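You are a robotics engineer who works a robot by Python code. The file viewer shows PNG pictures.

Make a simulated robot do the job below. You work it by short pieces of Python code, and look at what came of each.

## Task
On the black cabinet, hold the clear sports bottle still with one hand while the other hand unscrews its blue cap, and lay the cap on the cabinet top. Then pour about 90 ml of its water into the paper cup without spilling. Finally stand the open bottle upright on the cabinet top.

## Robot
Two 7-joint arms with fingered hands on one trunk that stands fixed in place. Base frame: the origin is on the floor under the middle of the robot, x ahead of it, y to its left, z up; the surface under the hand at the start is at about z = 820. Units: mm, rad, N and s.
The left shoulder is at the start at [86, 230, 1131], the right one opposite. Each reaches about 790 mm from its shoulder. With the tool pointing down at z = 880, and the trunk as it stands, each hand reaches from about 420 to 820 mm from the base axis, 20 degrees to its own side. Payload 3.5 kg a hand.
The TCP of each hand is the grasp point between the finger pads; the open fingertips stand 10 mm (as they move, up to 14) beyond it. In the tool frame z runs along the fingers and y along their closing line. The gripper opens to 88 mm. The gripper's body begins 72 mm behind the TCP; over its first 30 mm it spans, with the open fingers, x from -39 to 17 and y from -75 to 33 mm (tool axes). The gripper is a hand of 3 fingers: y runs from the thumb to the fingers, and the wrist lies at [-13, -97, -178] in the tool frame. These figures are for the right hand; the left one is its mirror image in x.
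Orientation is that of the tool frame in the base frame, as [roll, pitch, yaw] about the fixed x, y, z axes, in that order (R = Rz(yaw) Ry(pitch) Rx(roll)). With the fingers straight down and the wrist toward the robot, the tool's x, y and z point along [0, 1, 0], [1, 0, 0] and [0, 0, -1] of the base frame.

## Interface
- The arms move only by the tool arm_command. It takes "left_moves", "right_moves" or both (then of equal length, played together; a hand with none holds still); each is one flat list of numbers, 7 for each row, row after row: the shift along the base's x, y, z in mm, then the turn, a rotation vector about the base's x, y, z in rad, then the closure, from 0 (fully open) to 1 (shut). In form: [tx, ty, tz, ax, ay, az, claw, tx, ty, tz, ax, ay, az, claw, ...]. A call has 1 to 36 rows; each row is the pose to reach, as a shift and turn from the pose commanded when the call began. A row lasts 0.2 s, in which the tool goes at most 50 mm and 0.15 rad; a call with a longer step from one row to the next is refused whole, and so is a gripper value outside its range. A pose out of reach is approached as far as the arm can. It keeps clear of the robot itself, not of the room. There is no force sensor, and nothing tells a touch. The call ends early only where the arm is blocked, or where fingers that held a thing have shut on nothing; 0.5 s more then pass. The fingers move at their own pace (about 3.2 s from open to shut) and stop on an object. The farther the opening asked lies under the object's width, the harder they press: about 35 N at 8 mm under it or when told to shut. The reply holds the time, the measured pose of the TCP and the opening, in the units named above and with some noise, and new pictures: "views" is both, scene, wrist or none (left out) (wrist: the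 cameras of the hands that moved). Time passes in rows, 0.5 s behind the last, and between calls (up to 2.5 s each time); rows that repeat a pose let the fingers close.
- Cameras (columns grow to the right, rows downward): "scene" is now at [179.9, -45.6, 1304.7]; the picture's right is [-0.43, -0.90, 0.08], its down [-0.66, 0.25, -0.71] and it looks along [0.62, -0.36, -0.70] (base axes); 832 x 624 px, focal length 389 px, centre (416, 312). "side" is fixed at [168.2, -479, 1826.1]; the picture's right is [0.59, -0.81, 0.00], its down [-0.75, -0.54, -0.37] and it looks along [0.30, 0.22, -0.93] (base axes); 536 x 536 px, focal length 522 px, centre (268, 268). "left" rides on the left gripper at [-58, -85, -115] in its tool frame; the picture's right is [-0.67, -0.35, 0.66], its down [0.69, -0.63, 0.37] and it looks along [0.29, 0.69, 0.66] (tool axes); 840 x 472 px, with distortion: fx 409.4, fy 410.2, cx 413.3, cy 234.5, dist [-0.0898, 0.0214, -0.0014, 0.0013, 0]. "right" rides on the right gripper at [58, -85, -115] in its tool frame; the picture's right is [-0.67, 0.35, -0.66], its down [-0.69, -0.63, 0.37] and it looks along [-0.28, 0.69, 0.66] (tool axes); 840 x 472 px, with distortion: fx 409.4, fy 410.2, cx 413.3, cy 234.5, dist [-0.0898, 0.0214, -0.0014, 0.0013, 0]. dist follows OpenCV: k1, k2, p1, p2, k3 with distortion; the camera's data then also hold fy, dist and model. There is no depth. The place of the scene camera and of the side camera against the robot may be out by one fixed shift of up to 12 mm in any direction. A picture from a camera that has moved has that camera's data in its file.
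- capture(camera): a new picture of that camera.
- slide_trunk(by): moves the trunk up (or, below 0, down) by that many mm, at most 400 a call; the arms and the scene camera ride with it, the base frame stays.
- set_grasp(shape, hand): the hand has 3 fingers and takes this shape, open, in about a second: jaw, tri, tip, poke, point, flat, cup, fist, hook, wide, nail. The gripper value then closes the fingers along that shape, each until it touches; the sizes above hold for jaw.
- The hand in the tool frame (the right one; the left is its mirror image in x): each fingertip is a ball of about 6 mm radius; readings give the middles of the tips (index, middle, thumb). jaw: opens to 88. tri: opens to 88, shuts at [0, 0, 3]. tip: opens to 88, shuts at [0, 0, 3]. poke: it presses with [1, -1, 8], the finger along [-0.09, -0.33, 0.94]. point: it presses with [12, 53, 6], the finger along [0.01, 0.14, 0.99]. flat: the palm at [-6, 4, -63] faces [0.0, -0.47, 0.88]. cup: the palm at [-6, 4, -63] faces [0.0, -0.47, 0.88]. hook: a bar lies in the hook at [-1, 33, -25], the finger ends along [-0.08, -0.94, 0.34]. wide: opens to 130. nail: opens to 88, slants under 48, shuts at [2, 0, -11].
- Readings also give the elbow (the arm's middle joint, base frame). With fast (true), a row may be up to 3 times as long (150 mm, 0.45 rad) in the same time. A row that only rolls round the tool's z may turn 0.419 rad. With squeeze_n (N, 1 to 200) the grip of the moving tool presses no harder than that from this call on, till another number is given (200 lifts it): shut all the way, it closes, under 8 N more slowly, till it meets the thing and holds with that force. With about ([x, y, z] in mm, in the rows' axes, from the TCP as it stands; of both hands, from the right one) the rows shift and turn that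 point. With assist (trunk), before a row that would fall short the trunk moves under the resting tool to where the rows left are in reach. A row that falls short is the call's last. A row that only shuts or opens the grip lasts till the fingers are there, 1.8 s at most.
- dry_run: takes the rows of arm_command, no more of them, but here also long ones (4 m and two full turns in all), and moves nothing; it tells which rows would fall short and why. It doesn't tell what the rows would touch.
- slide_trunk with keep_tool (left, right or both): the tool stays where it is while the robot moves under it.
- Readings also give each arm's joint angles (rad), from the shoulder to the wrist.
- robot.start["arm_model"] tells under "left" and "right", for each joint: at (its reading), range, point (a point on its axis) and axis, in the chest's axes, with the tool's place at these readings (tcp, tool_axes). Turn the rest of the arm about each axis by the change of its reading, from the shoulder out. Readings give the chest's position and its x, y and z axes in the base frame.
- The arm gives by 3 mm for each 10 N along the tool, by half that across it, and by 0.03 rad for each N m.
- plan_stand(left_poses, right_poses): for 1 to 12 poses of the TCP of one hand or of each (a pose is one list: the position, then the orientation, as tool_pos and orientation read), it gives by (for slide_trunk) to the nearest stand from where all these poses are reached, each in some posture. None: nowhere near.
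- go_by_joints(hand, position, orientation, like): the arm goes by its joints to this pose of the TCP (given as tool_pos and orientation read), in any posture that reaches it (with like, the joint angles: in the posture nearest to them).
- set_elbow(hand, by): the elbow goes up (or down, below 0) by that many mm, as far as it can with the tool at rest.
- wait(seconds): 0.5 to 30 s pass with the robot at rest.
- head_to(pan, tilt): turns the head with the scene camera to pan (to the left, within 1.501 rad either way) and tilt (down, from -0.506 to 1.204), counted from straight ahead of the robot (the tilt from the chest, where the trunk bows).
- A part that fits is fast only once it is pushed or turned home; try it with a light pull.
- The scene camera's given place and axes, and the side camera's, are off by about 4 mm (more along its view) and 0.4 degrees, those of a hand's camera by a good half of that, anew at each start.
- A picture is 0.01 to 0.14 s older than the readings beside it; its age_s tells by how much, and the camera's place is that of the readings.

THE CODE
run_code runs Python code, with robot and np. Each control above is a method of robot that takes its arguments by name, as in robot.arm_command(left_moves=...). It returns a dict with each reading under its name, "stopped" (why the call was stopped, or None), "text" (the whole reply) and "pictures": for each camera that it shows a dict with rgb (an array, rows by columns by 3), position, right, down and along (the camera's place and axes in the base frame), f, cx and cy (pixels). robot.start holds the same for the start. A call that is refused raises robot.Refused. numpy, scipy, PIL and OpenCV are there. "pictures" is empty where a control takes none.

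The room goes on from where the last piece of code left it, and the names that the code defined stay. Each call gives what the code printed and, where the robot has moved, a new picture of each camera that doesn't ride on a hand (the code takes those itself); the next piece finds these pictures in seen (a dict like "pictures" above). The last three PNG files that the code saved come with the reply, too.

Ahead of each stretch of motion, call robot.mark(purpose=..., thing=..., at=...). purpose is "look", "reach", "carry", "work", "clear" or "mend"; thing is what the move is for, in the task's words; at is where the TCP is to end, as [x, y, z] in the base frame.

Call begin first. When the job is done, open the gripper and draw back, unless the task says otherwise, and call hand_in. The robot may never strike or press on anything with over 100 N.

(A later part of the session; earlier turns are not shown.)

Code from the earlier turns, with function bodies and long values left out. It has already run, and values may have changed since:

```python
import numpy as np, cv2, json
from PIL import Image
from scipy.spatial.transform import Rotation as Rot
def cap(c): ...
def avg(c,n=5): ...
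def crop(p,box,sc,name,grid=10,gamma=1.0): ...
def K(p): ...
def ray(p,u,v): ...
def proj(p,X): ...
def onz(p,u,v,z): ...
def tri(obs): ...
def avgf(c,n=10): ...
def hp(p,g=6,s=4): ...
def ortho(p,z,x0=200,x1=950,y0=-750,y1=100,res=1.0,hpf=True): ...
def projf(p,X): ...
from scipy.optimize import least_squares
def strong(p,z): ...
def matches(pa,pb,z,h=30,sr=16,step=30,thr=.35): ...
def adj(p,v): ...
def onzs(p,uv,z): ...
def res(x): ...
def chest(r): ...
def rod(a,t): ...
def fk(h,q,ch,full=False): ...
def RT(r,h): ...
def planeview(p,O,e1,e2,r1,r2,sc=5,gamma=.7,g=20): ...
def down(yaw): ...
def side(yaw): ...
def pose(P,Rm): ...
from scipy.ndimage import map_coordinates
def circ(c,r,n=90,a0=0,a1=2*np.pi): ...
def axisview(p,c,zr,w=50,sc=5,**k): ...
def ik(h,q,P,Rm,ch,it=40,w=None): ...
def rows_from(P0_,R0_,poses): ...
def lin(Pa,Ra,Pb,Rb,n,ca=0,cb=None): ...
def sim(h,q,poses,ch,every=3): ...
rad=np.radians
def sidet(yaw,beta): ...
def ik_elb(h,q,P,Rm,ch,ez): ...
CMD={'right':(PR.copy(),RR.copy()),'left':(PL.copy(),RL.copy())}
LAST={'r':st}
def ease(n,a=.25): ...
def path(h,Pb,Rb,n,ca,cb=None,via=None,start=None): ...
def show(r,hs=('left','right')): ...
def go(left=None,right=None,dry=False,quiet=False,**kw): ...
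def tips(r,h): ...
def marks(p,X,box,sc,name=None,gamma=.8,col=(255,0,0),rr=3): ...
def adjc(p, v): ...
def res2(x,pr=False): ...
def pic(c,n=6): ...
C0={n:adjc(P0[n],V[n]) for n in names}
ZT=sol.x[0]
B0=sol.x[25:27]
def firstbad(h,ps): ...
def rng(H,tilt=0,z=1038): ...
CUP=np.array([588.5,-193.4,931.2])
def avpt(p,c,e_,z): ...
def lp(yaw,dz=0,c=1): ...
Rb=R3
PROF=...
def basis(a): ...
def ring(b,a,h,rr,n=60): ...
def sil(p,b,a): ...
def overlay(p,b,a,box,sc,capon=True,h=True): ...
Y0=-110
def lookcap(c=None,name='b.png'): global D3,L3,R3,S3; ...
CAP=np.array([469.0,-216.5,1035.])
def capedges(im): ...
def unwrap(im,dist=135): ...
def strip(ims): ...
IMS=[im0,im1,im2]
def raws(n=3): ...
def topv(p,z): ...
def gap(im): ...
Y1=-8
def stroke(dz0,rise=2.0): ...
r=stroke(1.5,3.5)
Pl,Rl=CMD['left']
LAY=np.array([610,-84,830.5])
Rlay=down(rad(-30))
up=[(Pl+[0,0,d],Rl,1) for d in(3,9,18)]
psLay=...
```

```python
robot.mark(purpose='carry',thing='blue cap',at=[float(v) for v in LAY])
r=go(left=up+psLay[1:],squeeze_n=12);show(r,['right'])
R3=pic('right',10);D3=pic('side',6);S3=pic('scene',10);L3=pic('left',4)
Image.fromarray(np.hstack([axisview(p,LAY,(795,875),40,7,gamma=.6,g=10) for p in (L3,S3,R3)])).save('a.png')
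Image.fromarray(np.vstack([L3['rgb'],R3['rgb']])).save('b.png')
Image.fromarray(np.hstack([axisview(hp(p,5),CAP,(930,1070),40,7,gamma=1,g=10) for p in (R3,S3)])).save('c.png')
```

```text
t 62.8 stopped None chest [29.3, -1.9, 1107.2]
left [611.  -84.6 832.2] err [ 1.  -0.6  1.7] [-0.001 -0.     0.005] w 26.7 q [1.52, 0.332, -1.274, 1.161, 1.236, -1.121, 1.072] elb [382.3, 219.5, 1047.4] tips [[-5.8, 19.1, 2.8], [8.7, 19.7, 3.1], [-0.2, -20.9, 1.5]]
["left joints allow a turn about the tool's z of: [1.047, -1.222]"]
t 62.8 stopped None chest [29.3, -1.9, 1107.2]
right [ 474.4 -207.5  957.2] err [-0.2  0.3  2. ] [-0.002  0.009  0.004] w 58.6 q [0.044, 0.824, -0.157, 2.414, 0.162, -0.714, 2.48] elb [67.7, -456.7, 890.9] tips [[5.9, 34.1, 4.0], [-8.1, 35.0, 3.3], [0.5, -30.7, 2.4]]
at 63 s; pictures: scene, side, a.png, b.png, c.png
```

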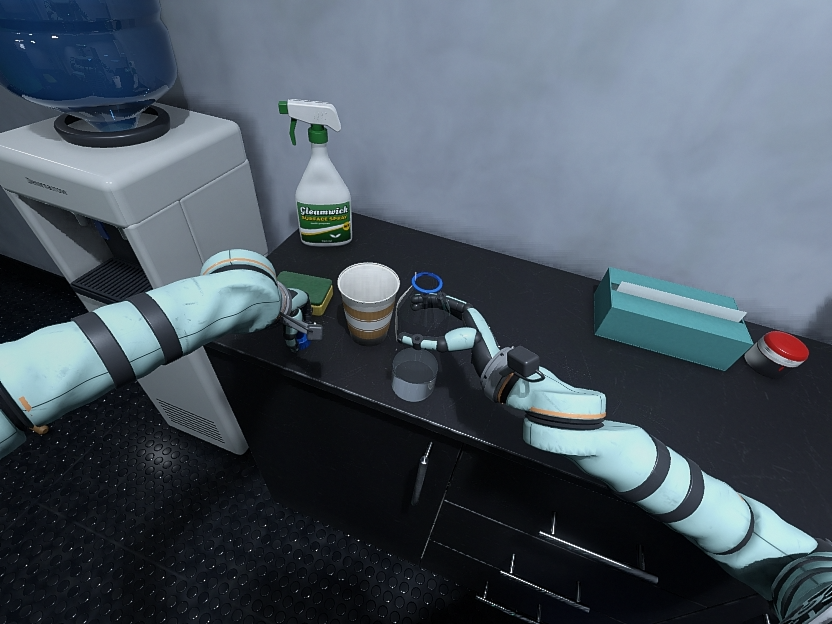

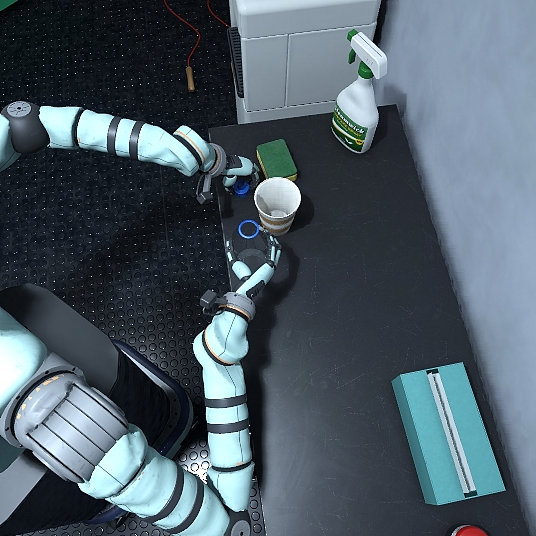

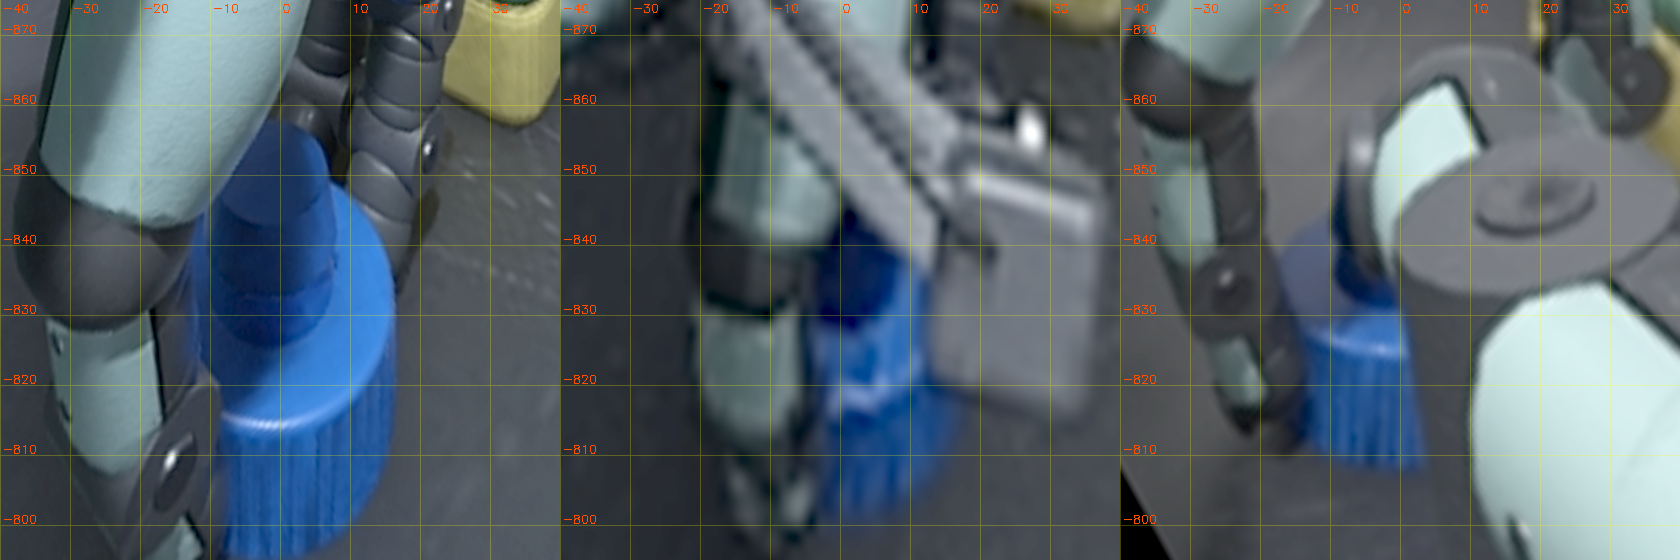

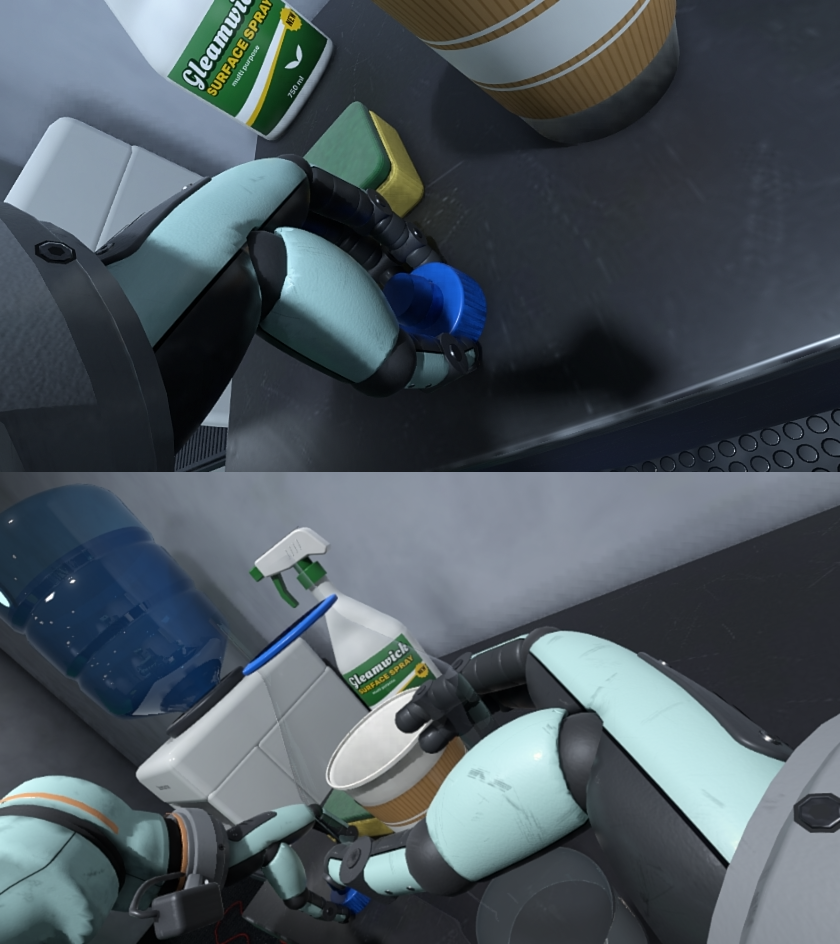

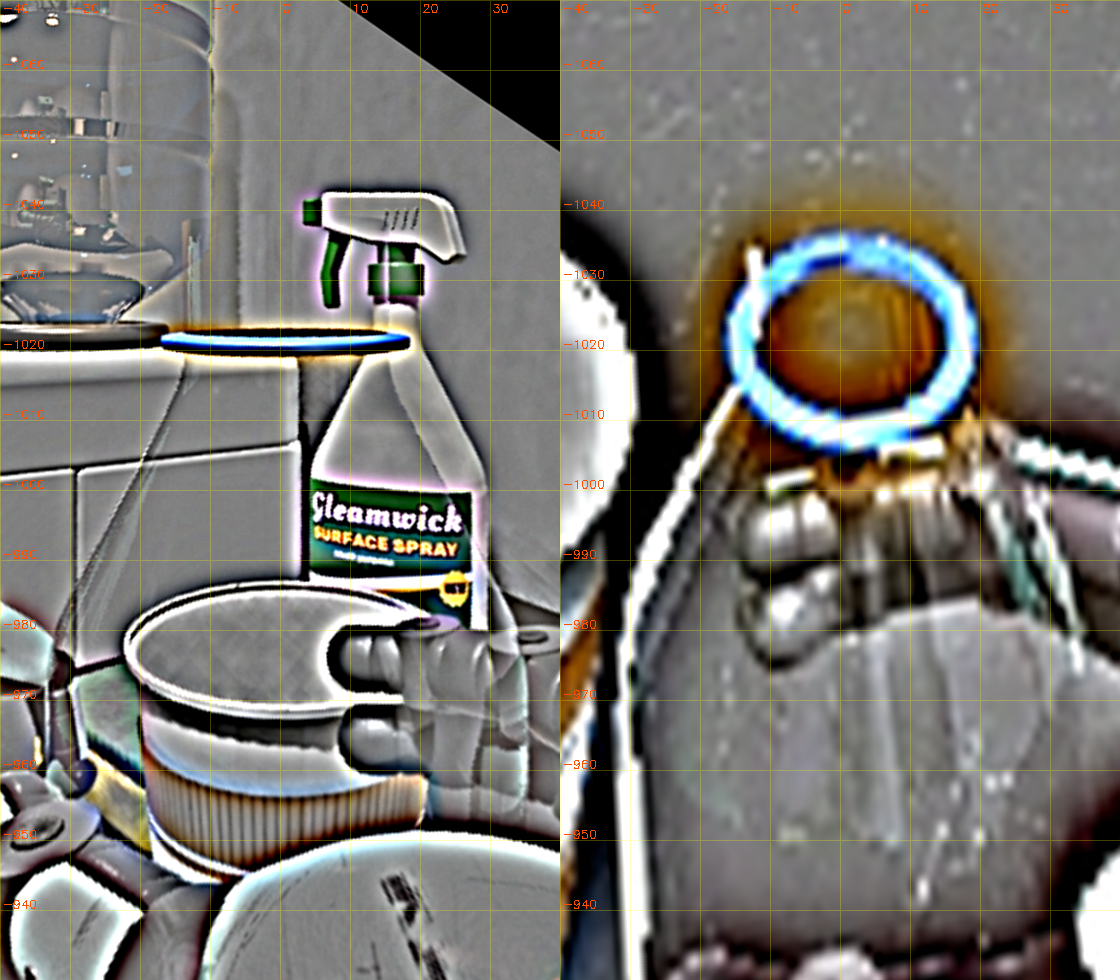

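```python
WATCH=np.array([600,-85,1040.]);Rw=down(rad(-55))
ps=[(LAY,Rlay,.42)]+path('left',WATCH,Rw,12,.42,.2,via=[LAY+[0,0,110]])
go(left=ps,dry=True)
robot.mark(purpose='clear',thing='blue cap',at=[float(v) for v in WATCH])
r=go(left=ps);show(r,['right'])
R4=pic('right',10);D4=pic('side',10);S4=pic('scene',10);L4=pic('left',10);r4=r
Image.fromarray(L4['rgb']).save('a.png')
def retained(th,wall=.8,H=217.5,rn=12.8,h0=2):
    h=np.arange(h0,H,.25)+.125;rr=np.maximum(np.interp(h,*PROF.T)-wall,0);rr=np.where(h>197,rn,rr)
    t=np.radians(th);lev=H*np.cos(t)-rn*np.sin(t)
    s=np.clip((lev-h*np.cos(t))/np.sin(t)/rr,-1,1)
    return float(np.sum(rr**2*(np.arccos(-s)+s*np.sqrt(1-s*s)))*.25/1000)
def volh(hw,wall=.8,h0=2):
    h=np.arange(h0,hw,.05);return np.pi*np.sum((np.interp(h,*PROF.T)-wall)**2)*.05/1000
print(volh(47),volh(217))
print([(t,round(retained(t))) for t in range(80,104)])
Image.fromarray(np.hstack([axisview(hp(L4,6),CUP,(770,1030),55,4.5,gamma=1,g=10),axisview(L4,CUP,(770,1030),55,4.5,gamma=1.5,g=10)])).save('b.png')
```

```text
every row is in reach
left fingertips at the last pose, as now bent (base frame): [[607.0, -104.0, 1037.0], [620.0, -96.0, 1037.0], [589.0, -68.0, 1038.0]]
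t 66.9 stopped None chest [29.6, -1.3, 1106.5]
left [ 601.6  -86.2 1040.1] err [ 1.6 -1.2  0.1] [-0.    -0.003  0.004] w 69.8 q [1.799, 0.45, -1.03, 1.131, 1.855, -1.4, 0.503] elb [387.7, 229.8, 1150.0] tips [[-4.9, 41.0, 3.6], [10.2, 40.7, 3.2], [0.1, -42.6, 2.3]]
["left joints allow a turn about the tool's z of: [0.698, -1.571]"]
t 66.9 stopped None chest [29.6, -1.3, 1106.5]
right [ 474.7 -207.5  957.1] err [0.1 0.3 1.9] [-0.002  0.009  0.004] w 58.6 q [0.045, 0.826, -0.155, 2.417, 0.166, -0.719, 2.482] elb [67.7, -456.7, 890.9] tips [[5.9, 34.1, 4.0], [-8.1, 35.0, 3.3], [0.5, -30.7, 2.4]]
143.27858479088465 558.1963029217402
[(80, 369), (81, 347), (82, 323), (83, 299), (84, 275), (85, 250), (86, 226), (87, 201), (88, 177), (89, 153), (90, 131), (91, 109), (92, 88), (93, 69), (94, 51), (95, 37), (96, 26), (97, 20), (98, 16), (99, 12), (100, 9), (101, 6), (102, 4), (103, 3)]
at 67 s; pictures: scene, side, a.png, b.png
```

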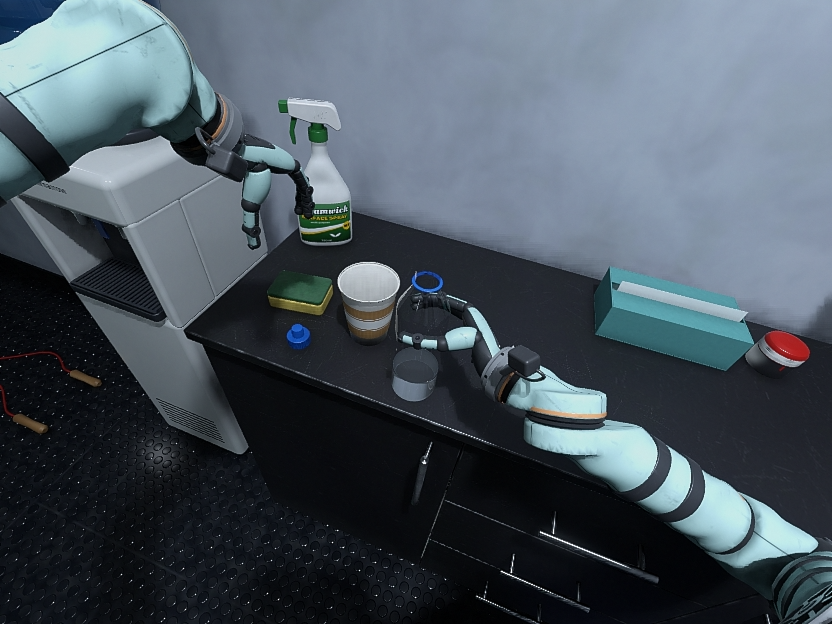

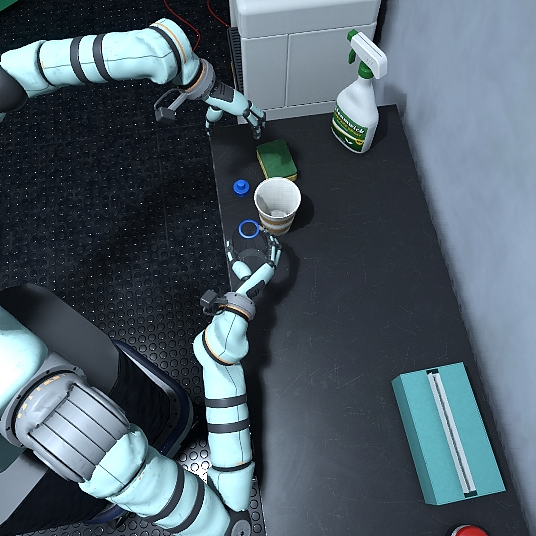

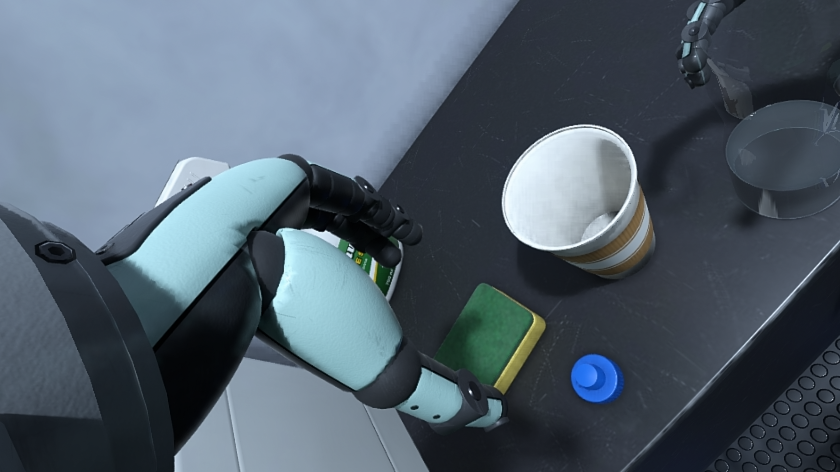

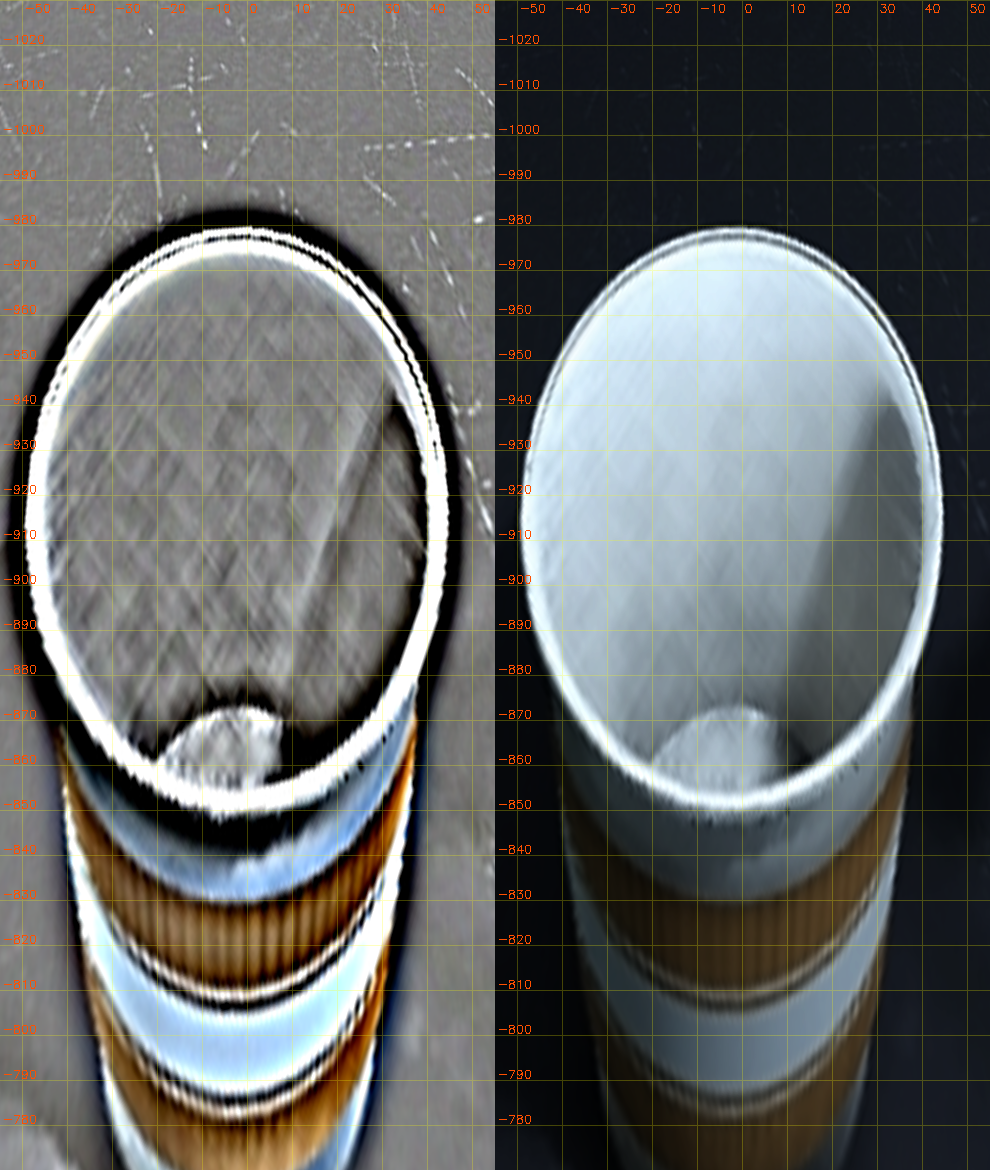

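```python
def edgefit(p,X,N,w=3.,sign=0,sm=.6,ch=None):
    # X: 3D points on a guessed edge, N: 3D points shifted outward; returns subpixel edge pixels
    uv=projf(p,X);n=projf(p,N)-uv;n/=np.linalg.norm(n,axis=1)[:,None]
    f=cv2.GaussianBlur((p['f32'].mean(2) if ch is None else ch),(0,0),sm);s=np.arange(-w,w+.01,.1)
    pts=uv[:,None]+s[None,:,None]*n[:,None];g=np.gradient(map_coordinates(f,[pts[...,1],pts[...,0]],order=3),axis=1)
    g=np.abs(g) if sign==0 else g*sign
    k=g.argmax(1);return uv+s[k,None]*n,g.max(1)*10
def arc(p,c,z,rr,a0,a1,n=40):
    d=np.array(c[:2])-p['position'][:2];h=np.arctan2(d[1],d[0]);t=h+np.radians(np.linspace(a0,a1,n))
    f=lambda q:np.c_[c[0]+q*np.cos(t),c[1]+q*np.sin(t),np.full(n,z)]
    return f(rr),f(rr+1)
def fitc(X):
    x=X[:,:2];A=np.c_[2*x,np.ones(len(x))];s=np.linalg.lstsq(A,(x**2).sum(1),rcond=None)[0];c=s[:2];rr=np.sqrt(s[2]+c@c)
    return c.round(2),round(rr,2),round(np.std(np.linalg.norm(x-c,axis=1)),2)
def register(p):
    ob=[]
    for n in('left','right','scene'):
        m=matches(C0[n],p,ZT,h=25,sr=10,step=25,thr=.5)
        if len(m):
            m=m[np.linalg.norm(m[:,2:4]-np.median(m[:,2:4],0),axis=1)<4]
            ob.append((np.c_[m[:,:2]],projf(p,np.c_[m[:,:2]+m[:,2:4],np.full(len(m),ZT)])))
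    X=np.vstack([o[0] for o in ob]);U=np.vstack([o[1] for o in ob])
    f=lambda v:np.r_[((onzs(adjc(p,v),U,ZT)[:,:2]-X)/.5).ravel(),v/([2.5]*3+[.006]*3)]
    s=least_squares(f,np.zeros(6),loss='soft_l1',x_scale=[1,1,1,.002,.002,.002]);print('reg',len(X),s.x*[1,1,1,1e3,1e3,1e3],s.fun.std());return adjc(p,s.x)
L4r=register(L4)
RIM={}
for n,p in dict(L4=L4r,L0=C0['left'],S=C0['scene'],D=C0['side']).items():
    uv,g=edgefit(p,*arc(p,CUP,930,45.5,0,350,60),w=5 if n[0]=='L' else 3,sign=-1);ok=g>np.percentile(g,40);RIM[n]=(p,uv[ok])
    print(n,fitc(onzs(p,uv[ok],930)))
f=lambda x:np.concatenate([np.linalg.norm(onzs(p,uv,x[2])[:,:2]-x[:2],axis=1)-x[3+i] for i,(p,uv) in enumerate(RIM.values())])
s=least_squares(f,[588,-193,930,45,45,45,45],loss='soft_l1',f_scale=.3);print(s.x,s.fun.std());CUP=s.x[:3].copy()
ims=[axisview(p,CUP,(790,960),55,5,gamma=.6,g=10) for p in (C0['right'],C0['scene'],Rb)]
Image.fromarray(np.hstack(ims)).save('a.png')
ims=[planeview(hp(p,8),[CUP[0],CUP[1],826],[1,0,0],[0,1,0],(-45,45),(-45,45),sc=6,gamma=1,g=10) for p in (L4r,C0['left'],C0['side'])]
for im in ims:
    for t in np.arange(0,6.28,.15): cv2.circle(im,(int(270+180*np.cos(t)),int(270+180*np.sin(t))),1,(255,0,0),-1)
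Image.fromarray(np.hstack(ims)).save('b.png')
```

```text
reg 201 [ 0.453 -0.808  0.893  0.831  0.578 -0.134] 0.24486035140839454
L4 (array([ 590.89, -194.52]), np.float64(45.63), np.float64(0.12))
L0 (array([ 591.11, -193.51]), np.float64(45.48), np.float64(0.13))
S (array([ 592.67, -194.2 ]), np.float64(45.85), np.float64(0.26))
D (array([ 590.76, -192.35]), np.float64(45.64), np.float64(0.24))
[ 589.864 -193.033  932.421   45.135   45.191   45.598   45.476] 0.2259757152125194
at 67 s; pictures: a.png, b.png
```

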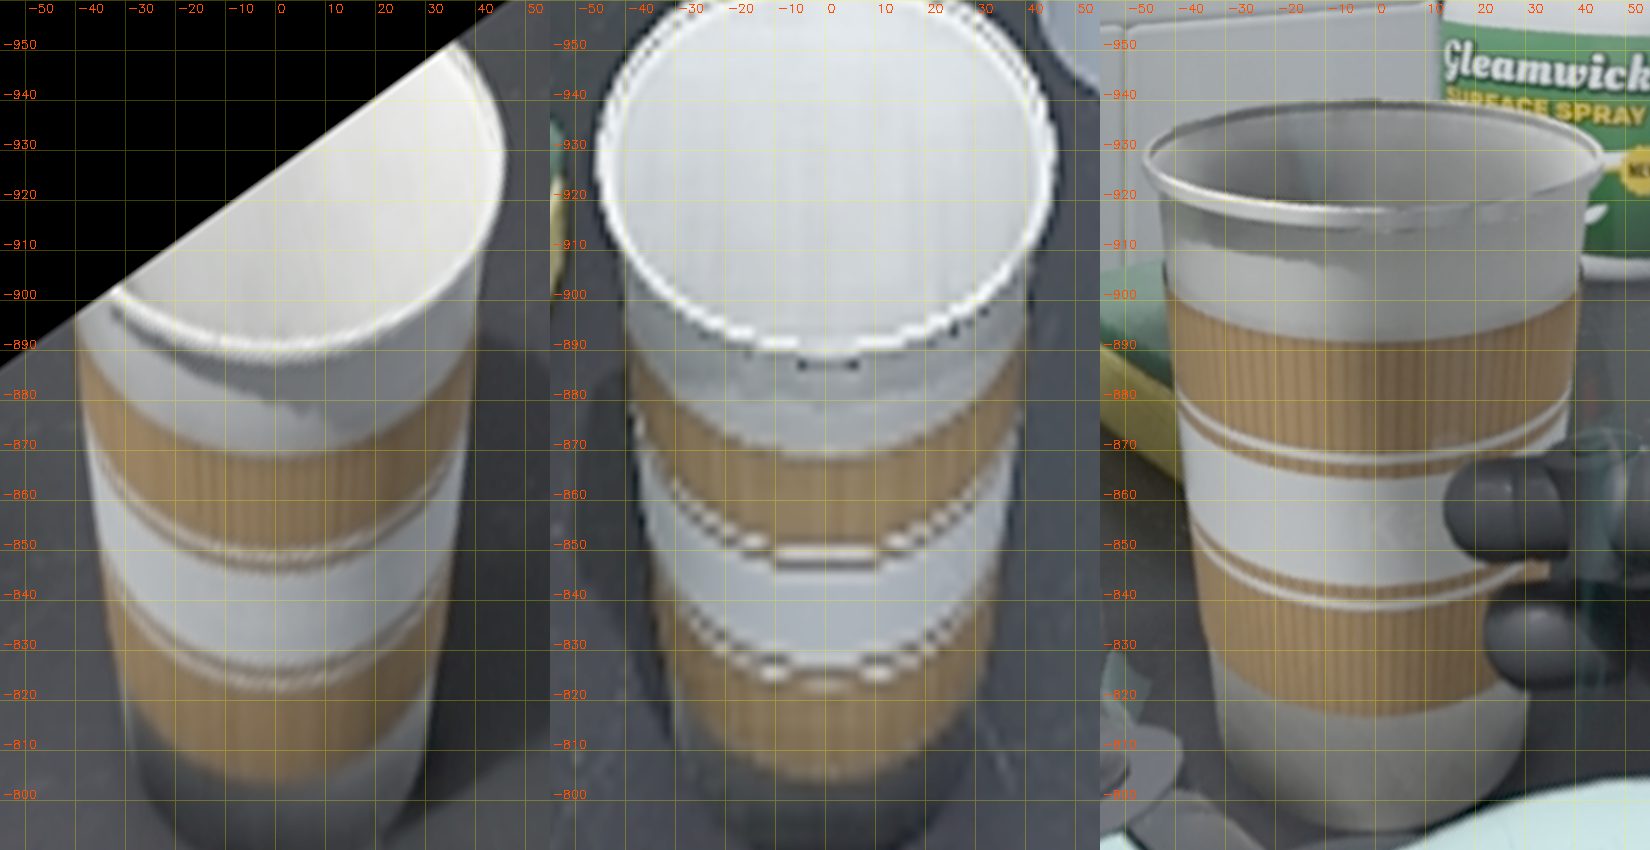

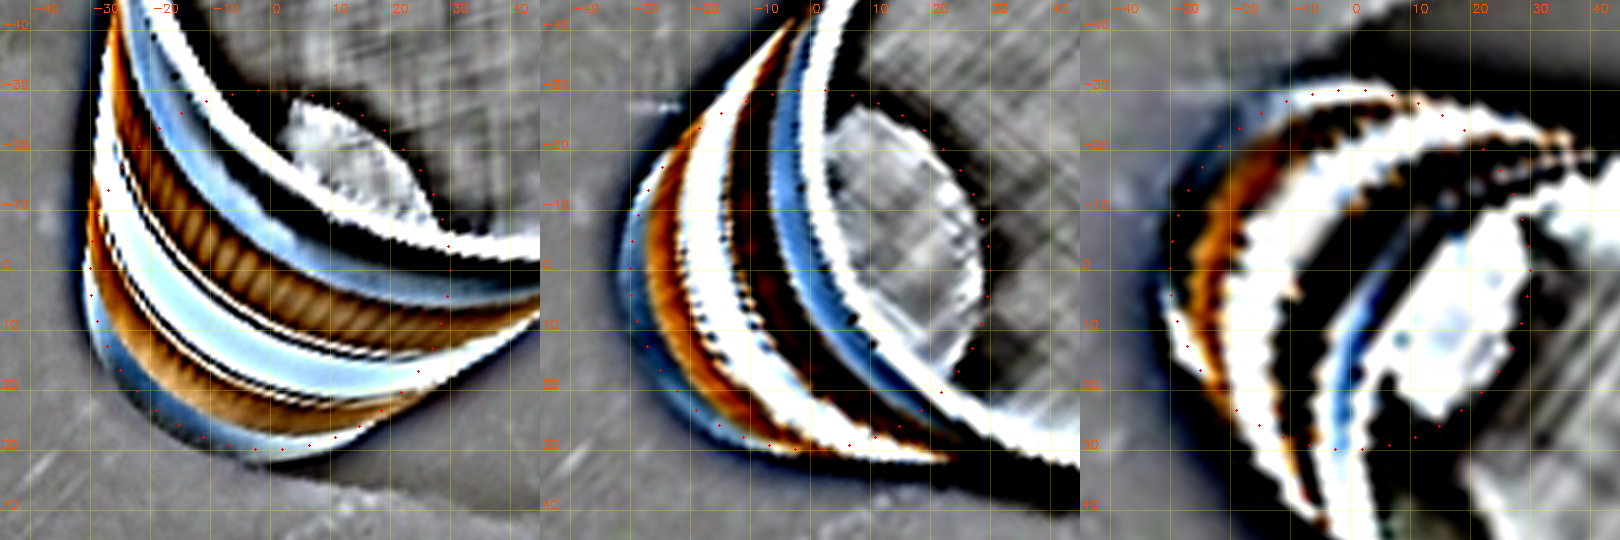

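```python
def waterfit(ps,c,z0,span=75):
    E={}
    for n,p in ps.items():
        uv,g=edgefit(p,*arc(p,c,z0,31.8,-span,span,50),w=3,sign=-1);ok=g>np.percentile(g,25);E[n]=(p,uv[ok]);print(n,fitc(onzs(p,uv[ok],z0)))
    f=lambda x:np.concatenate([np.linalg.norm(onzs(p,uv,x[0])[:,:2]-c,axis=1)-x[1] for p,uv in E.values()])
    s=least_squares(f,[z0,32],loss='soft_l1',f_scale=.3);print('z,r',s.x,s.fun.std());return s.x
waterfit(dict(L=C0['left'],R=C0['right'],S=C0['scene'],D=C0['side']),B0,866.5)
# bottle pose now
def blue(p): return p['f32'][...,2]-p['f32'][...,0]
for n,p in dict(S=S4,D=D4).items():
    uv,g=edgefit(p,*arc(p,CAP,1022.3,17.5,0,350,40),w=3.5,sign=-1,ch=blue(p));print(n,'ring',fitc(onzs(p,uv,1022.3)))
for n,p in dict(S=S4,L=L4r).items():
    uv,g=edgefit(p,*arc(p,CAP-[2,2,0],866.5,31.8,-70,70,40),w=4,sign=-1);print(n,'water',fitc(onzs(p,uv,866.5)))
b=np.array([466.5,-218.5,ZT]);a=np.array([469,-217.5,1022.3])-b;a/=np.linalg.norm(a)
Image.fromarray(overlay(S4,b,a,(380,250,480,410),6,capon=False)).save('a.png')
Image.fromarray(overlay(R4,b,a,(160,60,660,472),2.5,capon=False)).save('b.png')
Image.fromarray(overlay(L4r,b,a,(660,0,840,240),4,capon=False)).save('c.png')
```

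```text
L (array([ 718.07, -337.74]), np.float64(32.41), np.float64(0.2))
R (array([ 718.36, -336.35]), np.float64(32.8), np.float64(0.48))
S (array([ 718.57, -337.82]), np.float64(32.49), np.float64(0.5))
D (array([ 718.09, -336.22]), np.float64(32.12), np.float64(0.34))
z,r [868.495  32.644] 0.47312518739326603
S ring (array([ 468.33, -217.66]), np.float64(17.99), np.float64(0.28))
D ring (array([ 468.1 , -217.91]), np.float64(18.16), np.float64(0.3))
S water (array([ 468.77, -218.04]), np.float64(33.08), np.float64(1.43))
L water (array([ 468.49, -220.36]), np.float64(31.55), np.float64(0.47))
at 67 s; pictures: a.png, b.png, c.png
```

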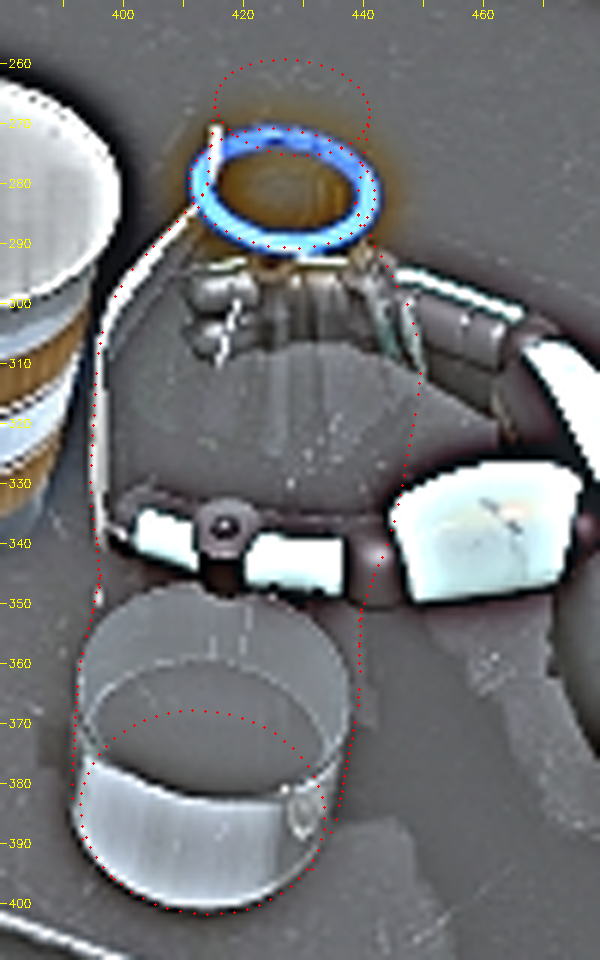

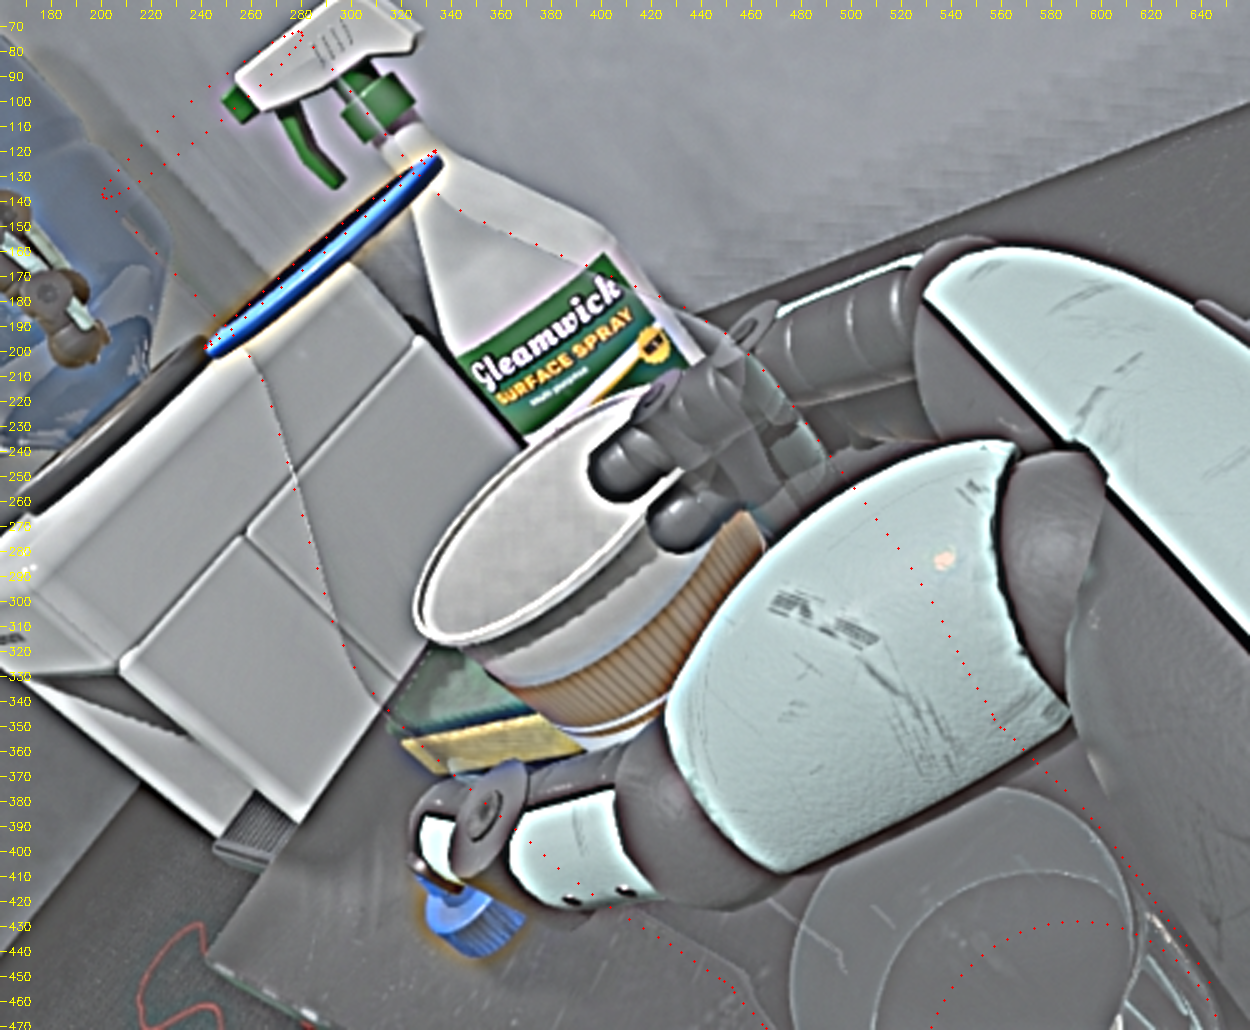

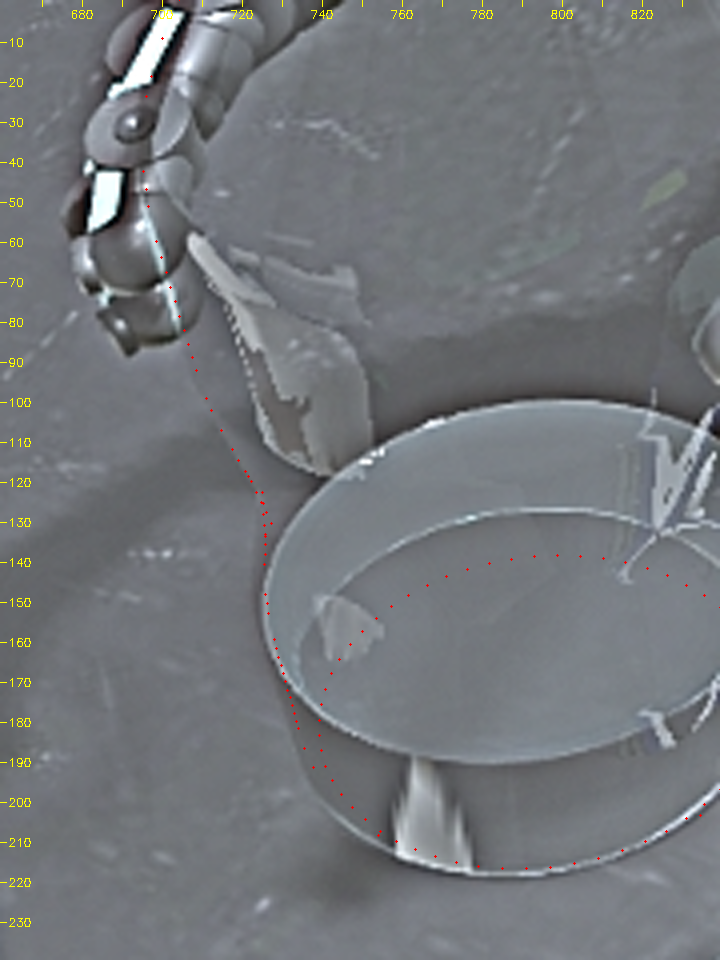

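```python
Pr,Rr=RT(r,'right');HM=217.5
b=np.array([467.5,-218.5,ZT]);a=np.array([468.3,-217.7,1022.3])-b;a/=np.linalg.norm(a)
bt=Rr.T@(b-Pr);at=Rr.T@a;mt=bt+at*HM;print(bt,at,mt)
Rup=Rot.align_vectors([[0,0,1.]],[Rr@at])[0].as_matrix()@Rr   # bottle upright, hand yaw 53
PH=rad(88);dp=np.array([np.cos(PH),np.sin(PH),0]);axp=np.cross([0,0,1],dp)
def Rz(t): return rod(np.array([0,0,1.]),t)
def bpose(M,tilt,dyaw=-13):
    Rm=rod(axp,rad(tilt))@Rz(rad(dyaw))@Rup;return (np.array(M)-Rm@mt,Rm,1)
def mouth(tilt):
    up=np.interp(tilt,[70,80,90,100],[30,24,18,16]);t=rad(tilt)
    lip=CUP+[0,0,up]-dp*13;return lip+14*(np.array([0,0,np.sin(t)])-dp*np.cos(t))
def bez(C,t):
    c=[np.array(v,float) for v in C]
    while len(c)>1:c=[a+(b-a)*t for a,b in zip(c,c[1:])]
    return c[0]
SPH=np.array([[5,34,4,8],[-8,35,3,8],[1,-31,3,8],[8,42,-15,12],[-10,42,-15,12],[8,45,-35,14],[-10,45,-35,14],[0,-38,-12,12],[0,-33,-42,14],[0,20,-70,25],[0,-20,-80,28],[-13,-60,-130,45],[-13,-97,-178,60],[62,-88,-118,25]],float)
def clear(P,Rm):
    hs=np.arange(2,218,3.);pts=np.vstack([ring(P+Rm@bt,Rm@at,h,np.interp(h,*PROF.T),24) for h in hs]+[ring(P+Rm@bt,Rm@at,202,17.5,24)])
    def dc(X): 
        rr=np.linalg.norm(X[:,:2]-CUP[:2],axis=1)-45.5;dz=X[:,2]-CUP[2]-1;return np.where((rr>0)|(dz>0),np.hypot(np.maximum(rr,0),np.maximum(dz,0)),-1)
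    H_=SPH[:,:3]@Rm.T+P
    return np.array([dc(pts).min(),(dc(H_)-SPH[:,3]).min(),pts[:,2].min()-ZT,(H_[:,2]-SPH[:,3]).min()-ZT]).round(0)
M0=CMD['right'][0]+CMD['right'][1]@mt
psP=[]
for t in ease(24):
    s=np.clip((t-.06)/.94,0,1)
    psP.append(bpose(bez([M0+[0,0,2],M0+[0,0,50],(500,-262,1075),(585,-250,1030),mouth(78)],t),78*s,-13*s))
for P,Rm,c in psP: print(P.round(0),(P+Rm@mt).round(0),clear(P,Rm))
fut=[bpose(mouth(t),t) for t in(84,90,95,100)]
for P,Rm,c in fut: print('f',P.round(0),clear(P,Rm))
sim('right',r['right_joint angles'],psP+fut,chest(r),4);go(right=psP+fut,dry=True)
```

```text
[-137.388    1.555    2.202] [ 0.994 -0.005 -0.106] [ 78.886   0.551 -20.836]
[ 474. -208.  959.] [ 467. -218. 1039.] [47. 42.  3. 85.]
[ 474. -208.  962.] [ 468. -218. 1042.] [47. 43.  6. 88.]
[ 475. -208.  966.] [ 468. -219. 1046.] [46. 45. 11. 92.]
[ 475. -212.  970.] [ 469. -220. 1051.] [ 47.  48.  15. 100.]
[ 477. -219.  975.] [ 471. -221. 1057.] [ 50.  53.  19. 110.]
[ 480. -228.  980.] [ 474. -224. 1061.] [ 52.  59.  24. 121.]
[ 485. -238.  984.] [ 478. -228. 1065.] [ 55.  65.  28. 130.]
[ 491. -247.  986.] [ 484. -231. 1066.] [ 58.  70.  32. 138.]
[ 497. -257.  988.] [ 491. -234. 1066.] [ 60.  75.  36. 145.]
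[ 505. -266.  989.] [ 499. -238. 1065.] [ 62.  78.  39. 149.]
[ 514. -275.  988.] [ 507. -240. 1062.] [ 63.  74.  43. 149.]
[ 523. -282.  987.] [ 517. -242. 1058.] [ 64.  70.  46. 146.]
[ 533. -289.  985.] [ 527. -243. 1052.] [ 63.  66.  49. 142.]
[ 543. -294.  982.] [ 537. -243. 1046.] [ 61.  62.  53. 138.]
[ 553. -298.  979.] [ 547. -242. 1038.] [ 56.  58.  56. 133.]
[ 562. -300.  975.] [ 557. -240. 1029.] [ 51.  54.  59. 128.]
[ 572. -301.  970.] [ 566. -237. 1020.] [ 45.  50.  62. 122.]
[ 580. -300.  965.] [ 574. -232. 1010.] [ 38.  47.  66. 116.]
[ 586. -298.  960.] [ 581. -227.  999.] [ 31.  43.  69. 109.]
[ 591. -295.  955.] [ 585. -221.  990.] [ 24.  41.  71. 104.]
[ 593. -292.  951.] [ 587. -216.  982.] [ 17.  38.  73. 100.]
[ 594. -289.  949.] [ 589. -213.  977.] [12. 36. 74. 96.]
[ 595. -287.  947.] [ 589. -210.  973.] [ 9. 34. 75. 94.]
[ 595. -286.  946.] [ 589. -209.  971.] [ 7. 34. 76. 93.]
f [ 595. -287.  951.] [ 8. 36. 93. 97.]
f [ 595. -287.  955.] [  9.  38. 111. 102.]
f [ 595. -286.  961.] [ 12.  40. 116. 108.]
f [ 595. -285.  967.] [ 14.  41. 120. 114.]
3 [ 475. -212.  970.] [ 0.06  0.88 -0.13  2.43  0.21 -0.75  2.49] 0.0 elb [  75. -468.  902.] wr [ 291. -295.  980.]
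7 [ 491. -247.  986.] [ 0.12  1.11 -0.08  2.43  0.34 -0.9   2.44] 0.0 elb [  96. -507.  960.] wr [ 302. -316. 1019.]
11 [ 523. -282.  987.] [ 0.23  1.26 -0.14  2.34  0.36 -0.96  2.31] 0.0 elb [ 121. -522. 1004.] wr [ 331. -329. 1035.]
15 [ 562. -300.  975.] [ 0.42  1.27 -0.32  2.22  0.29 -1.04  2.13] 0.0 elb [ 156. -517. 1011.] wr [ 368. -324. 1029.]
19 [ 591. -295.  955.] [ 0.57  1.18 -0.51  2.13  0.16 -1.14  1.96] 0.0 elb [ 189. -499.  995.] wr [ 394. -298. 1007.]
23 [ 595. -286.  946.] [ 0.61  1.14 -0.57  2.11  0.09 -1.19  1.89] 0.0 elb [ 199. -490.  986.] wr [ 398. -283.  994.]
27 [ 595. -285.  967.] [ 0.74  1.18 -0.69  2.14  0.15 -1.35  1.62] 0.0 elb [ 221. -489. 1009.] wr [ 399. -263. 1014.]
every row is in reach
right fingertips at the last pose, as now bent (base frame): [[622.0, -276.0, 988.0], [621.0, -289.0, 993.0], [577.0, -287.0, 943.0]]
at 67 s; pictures: scene, side
```

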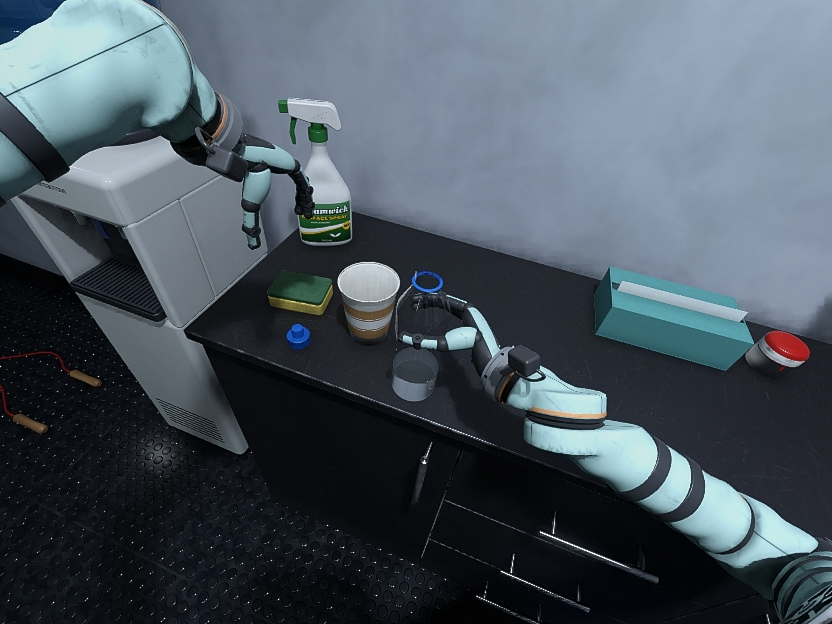

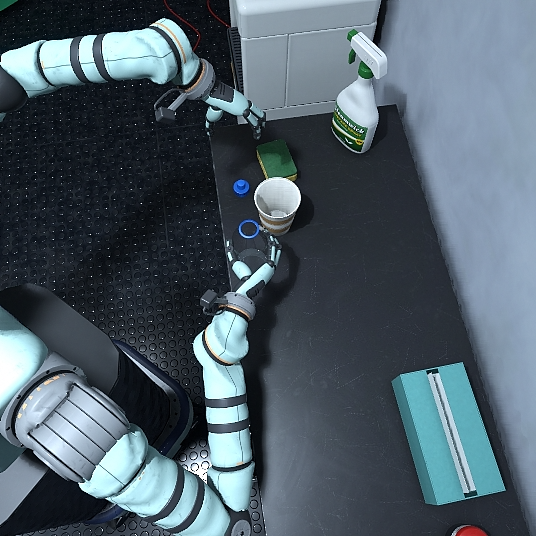

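```python
psP=[]
for t in ease(24):
    s=np.clip((t-.06)/.94,0,1)
    psP.append(bpose(bez([M0+[0,0,2],M0+[0,0,50],(500,-262,1075),(585,-245,1030),mouth(75)+[0,0,7]],t),75*s,-13*s))
robot.mark(purpose='carry',thing='clear sports bottle',at=[float(v) for v in psP[-1][0]])
r=go(right=psP,squeeze_n=200)
def lookpour(n=5):
    global R5,D5,S5,L5,b,a
    R5=pic('right',n);D5=pic('side',n);S5=pic('scene',n);L5=pic('left',n)
    Pr,Rr=RT(LAST['r'],'right');b=Pr+Rr@bt;a=Rr@at;print('tilt',np.degrees(np.arccos(a[2])),'mouth',b+a*HM)
    Image.fromarray(overlay(S5,b,a,(325,225,585,365),6,capon=False)).save('a.png')
    Image.fromarray(overlay(R5,b,a,(0,0,700,472),2,capon=False)).save('b.png')
    Image.fromarray(np.hstack([overlay(L5,b,a,(440,0,700,290),3,capon=False),overlay(D5,b,a,(240,160,400,305),6,capon=False)])).save('c.png')
lookpour()
```

```text
t 72.0 stopped None chest [31.5, -0.9, 1104.4]
right [ 594.9 -284.4  950.9] err [-0.3  1.1  0.5] [ 0.002  0.001 -0.001] w 58.6 q [0.597, 1.14, -0.538, 2.135, 0.126, -1.204, 1.916] elb [200.5, -489.7, 984.0] tips [[4.7, 34.3, 3.5], [-8.9, 34.5, 2.8], [-0.1, -31.2, 3.5]]
["right joints allow a turn about the tool's z of: [2.269, -5.236]"]
tilt 74.88475544973785 mouth [ 589.074 -208.635  980.619]
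at 72 s; pictures: scene, side, a.png, b.png, c.png
```

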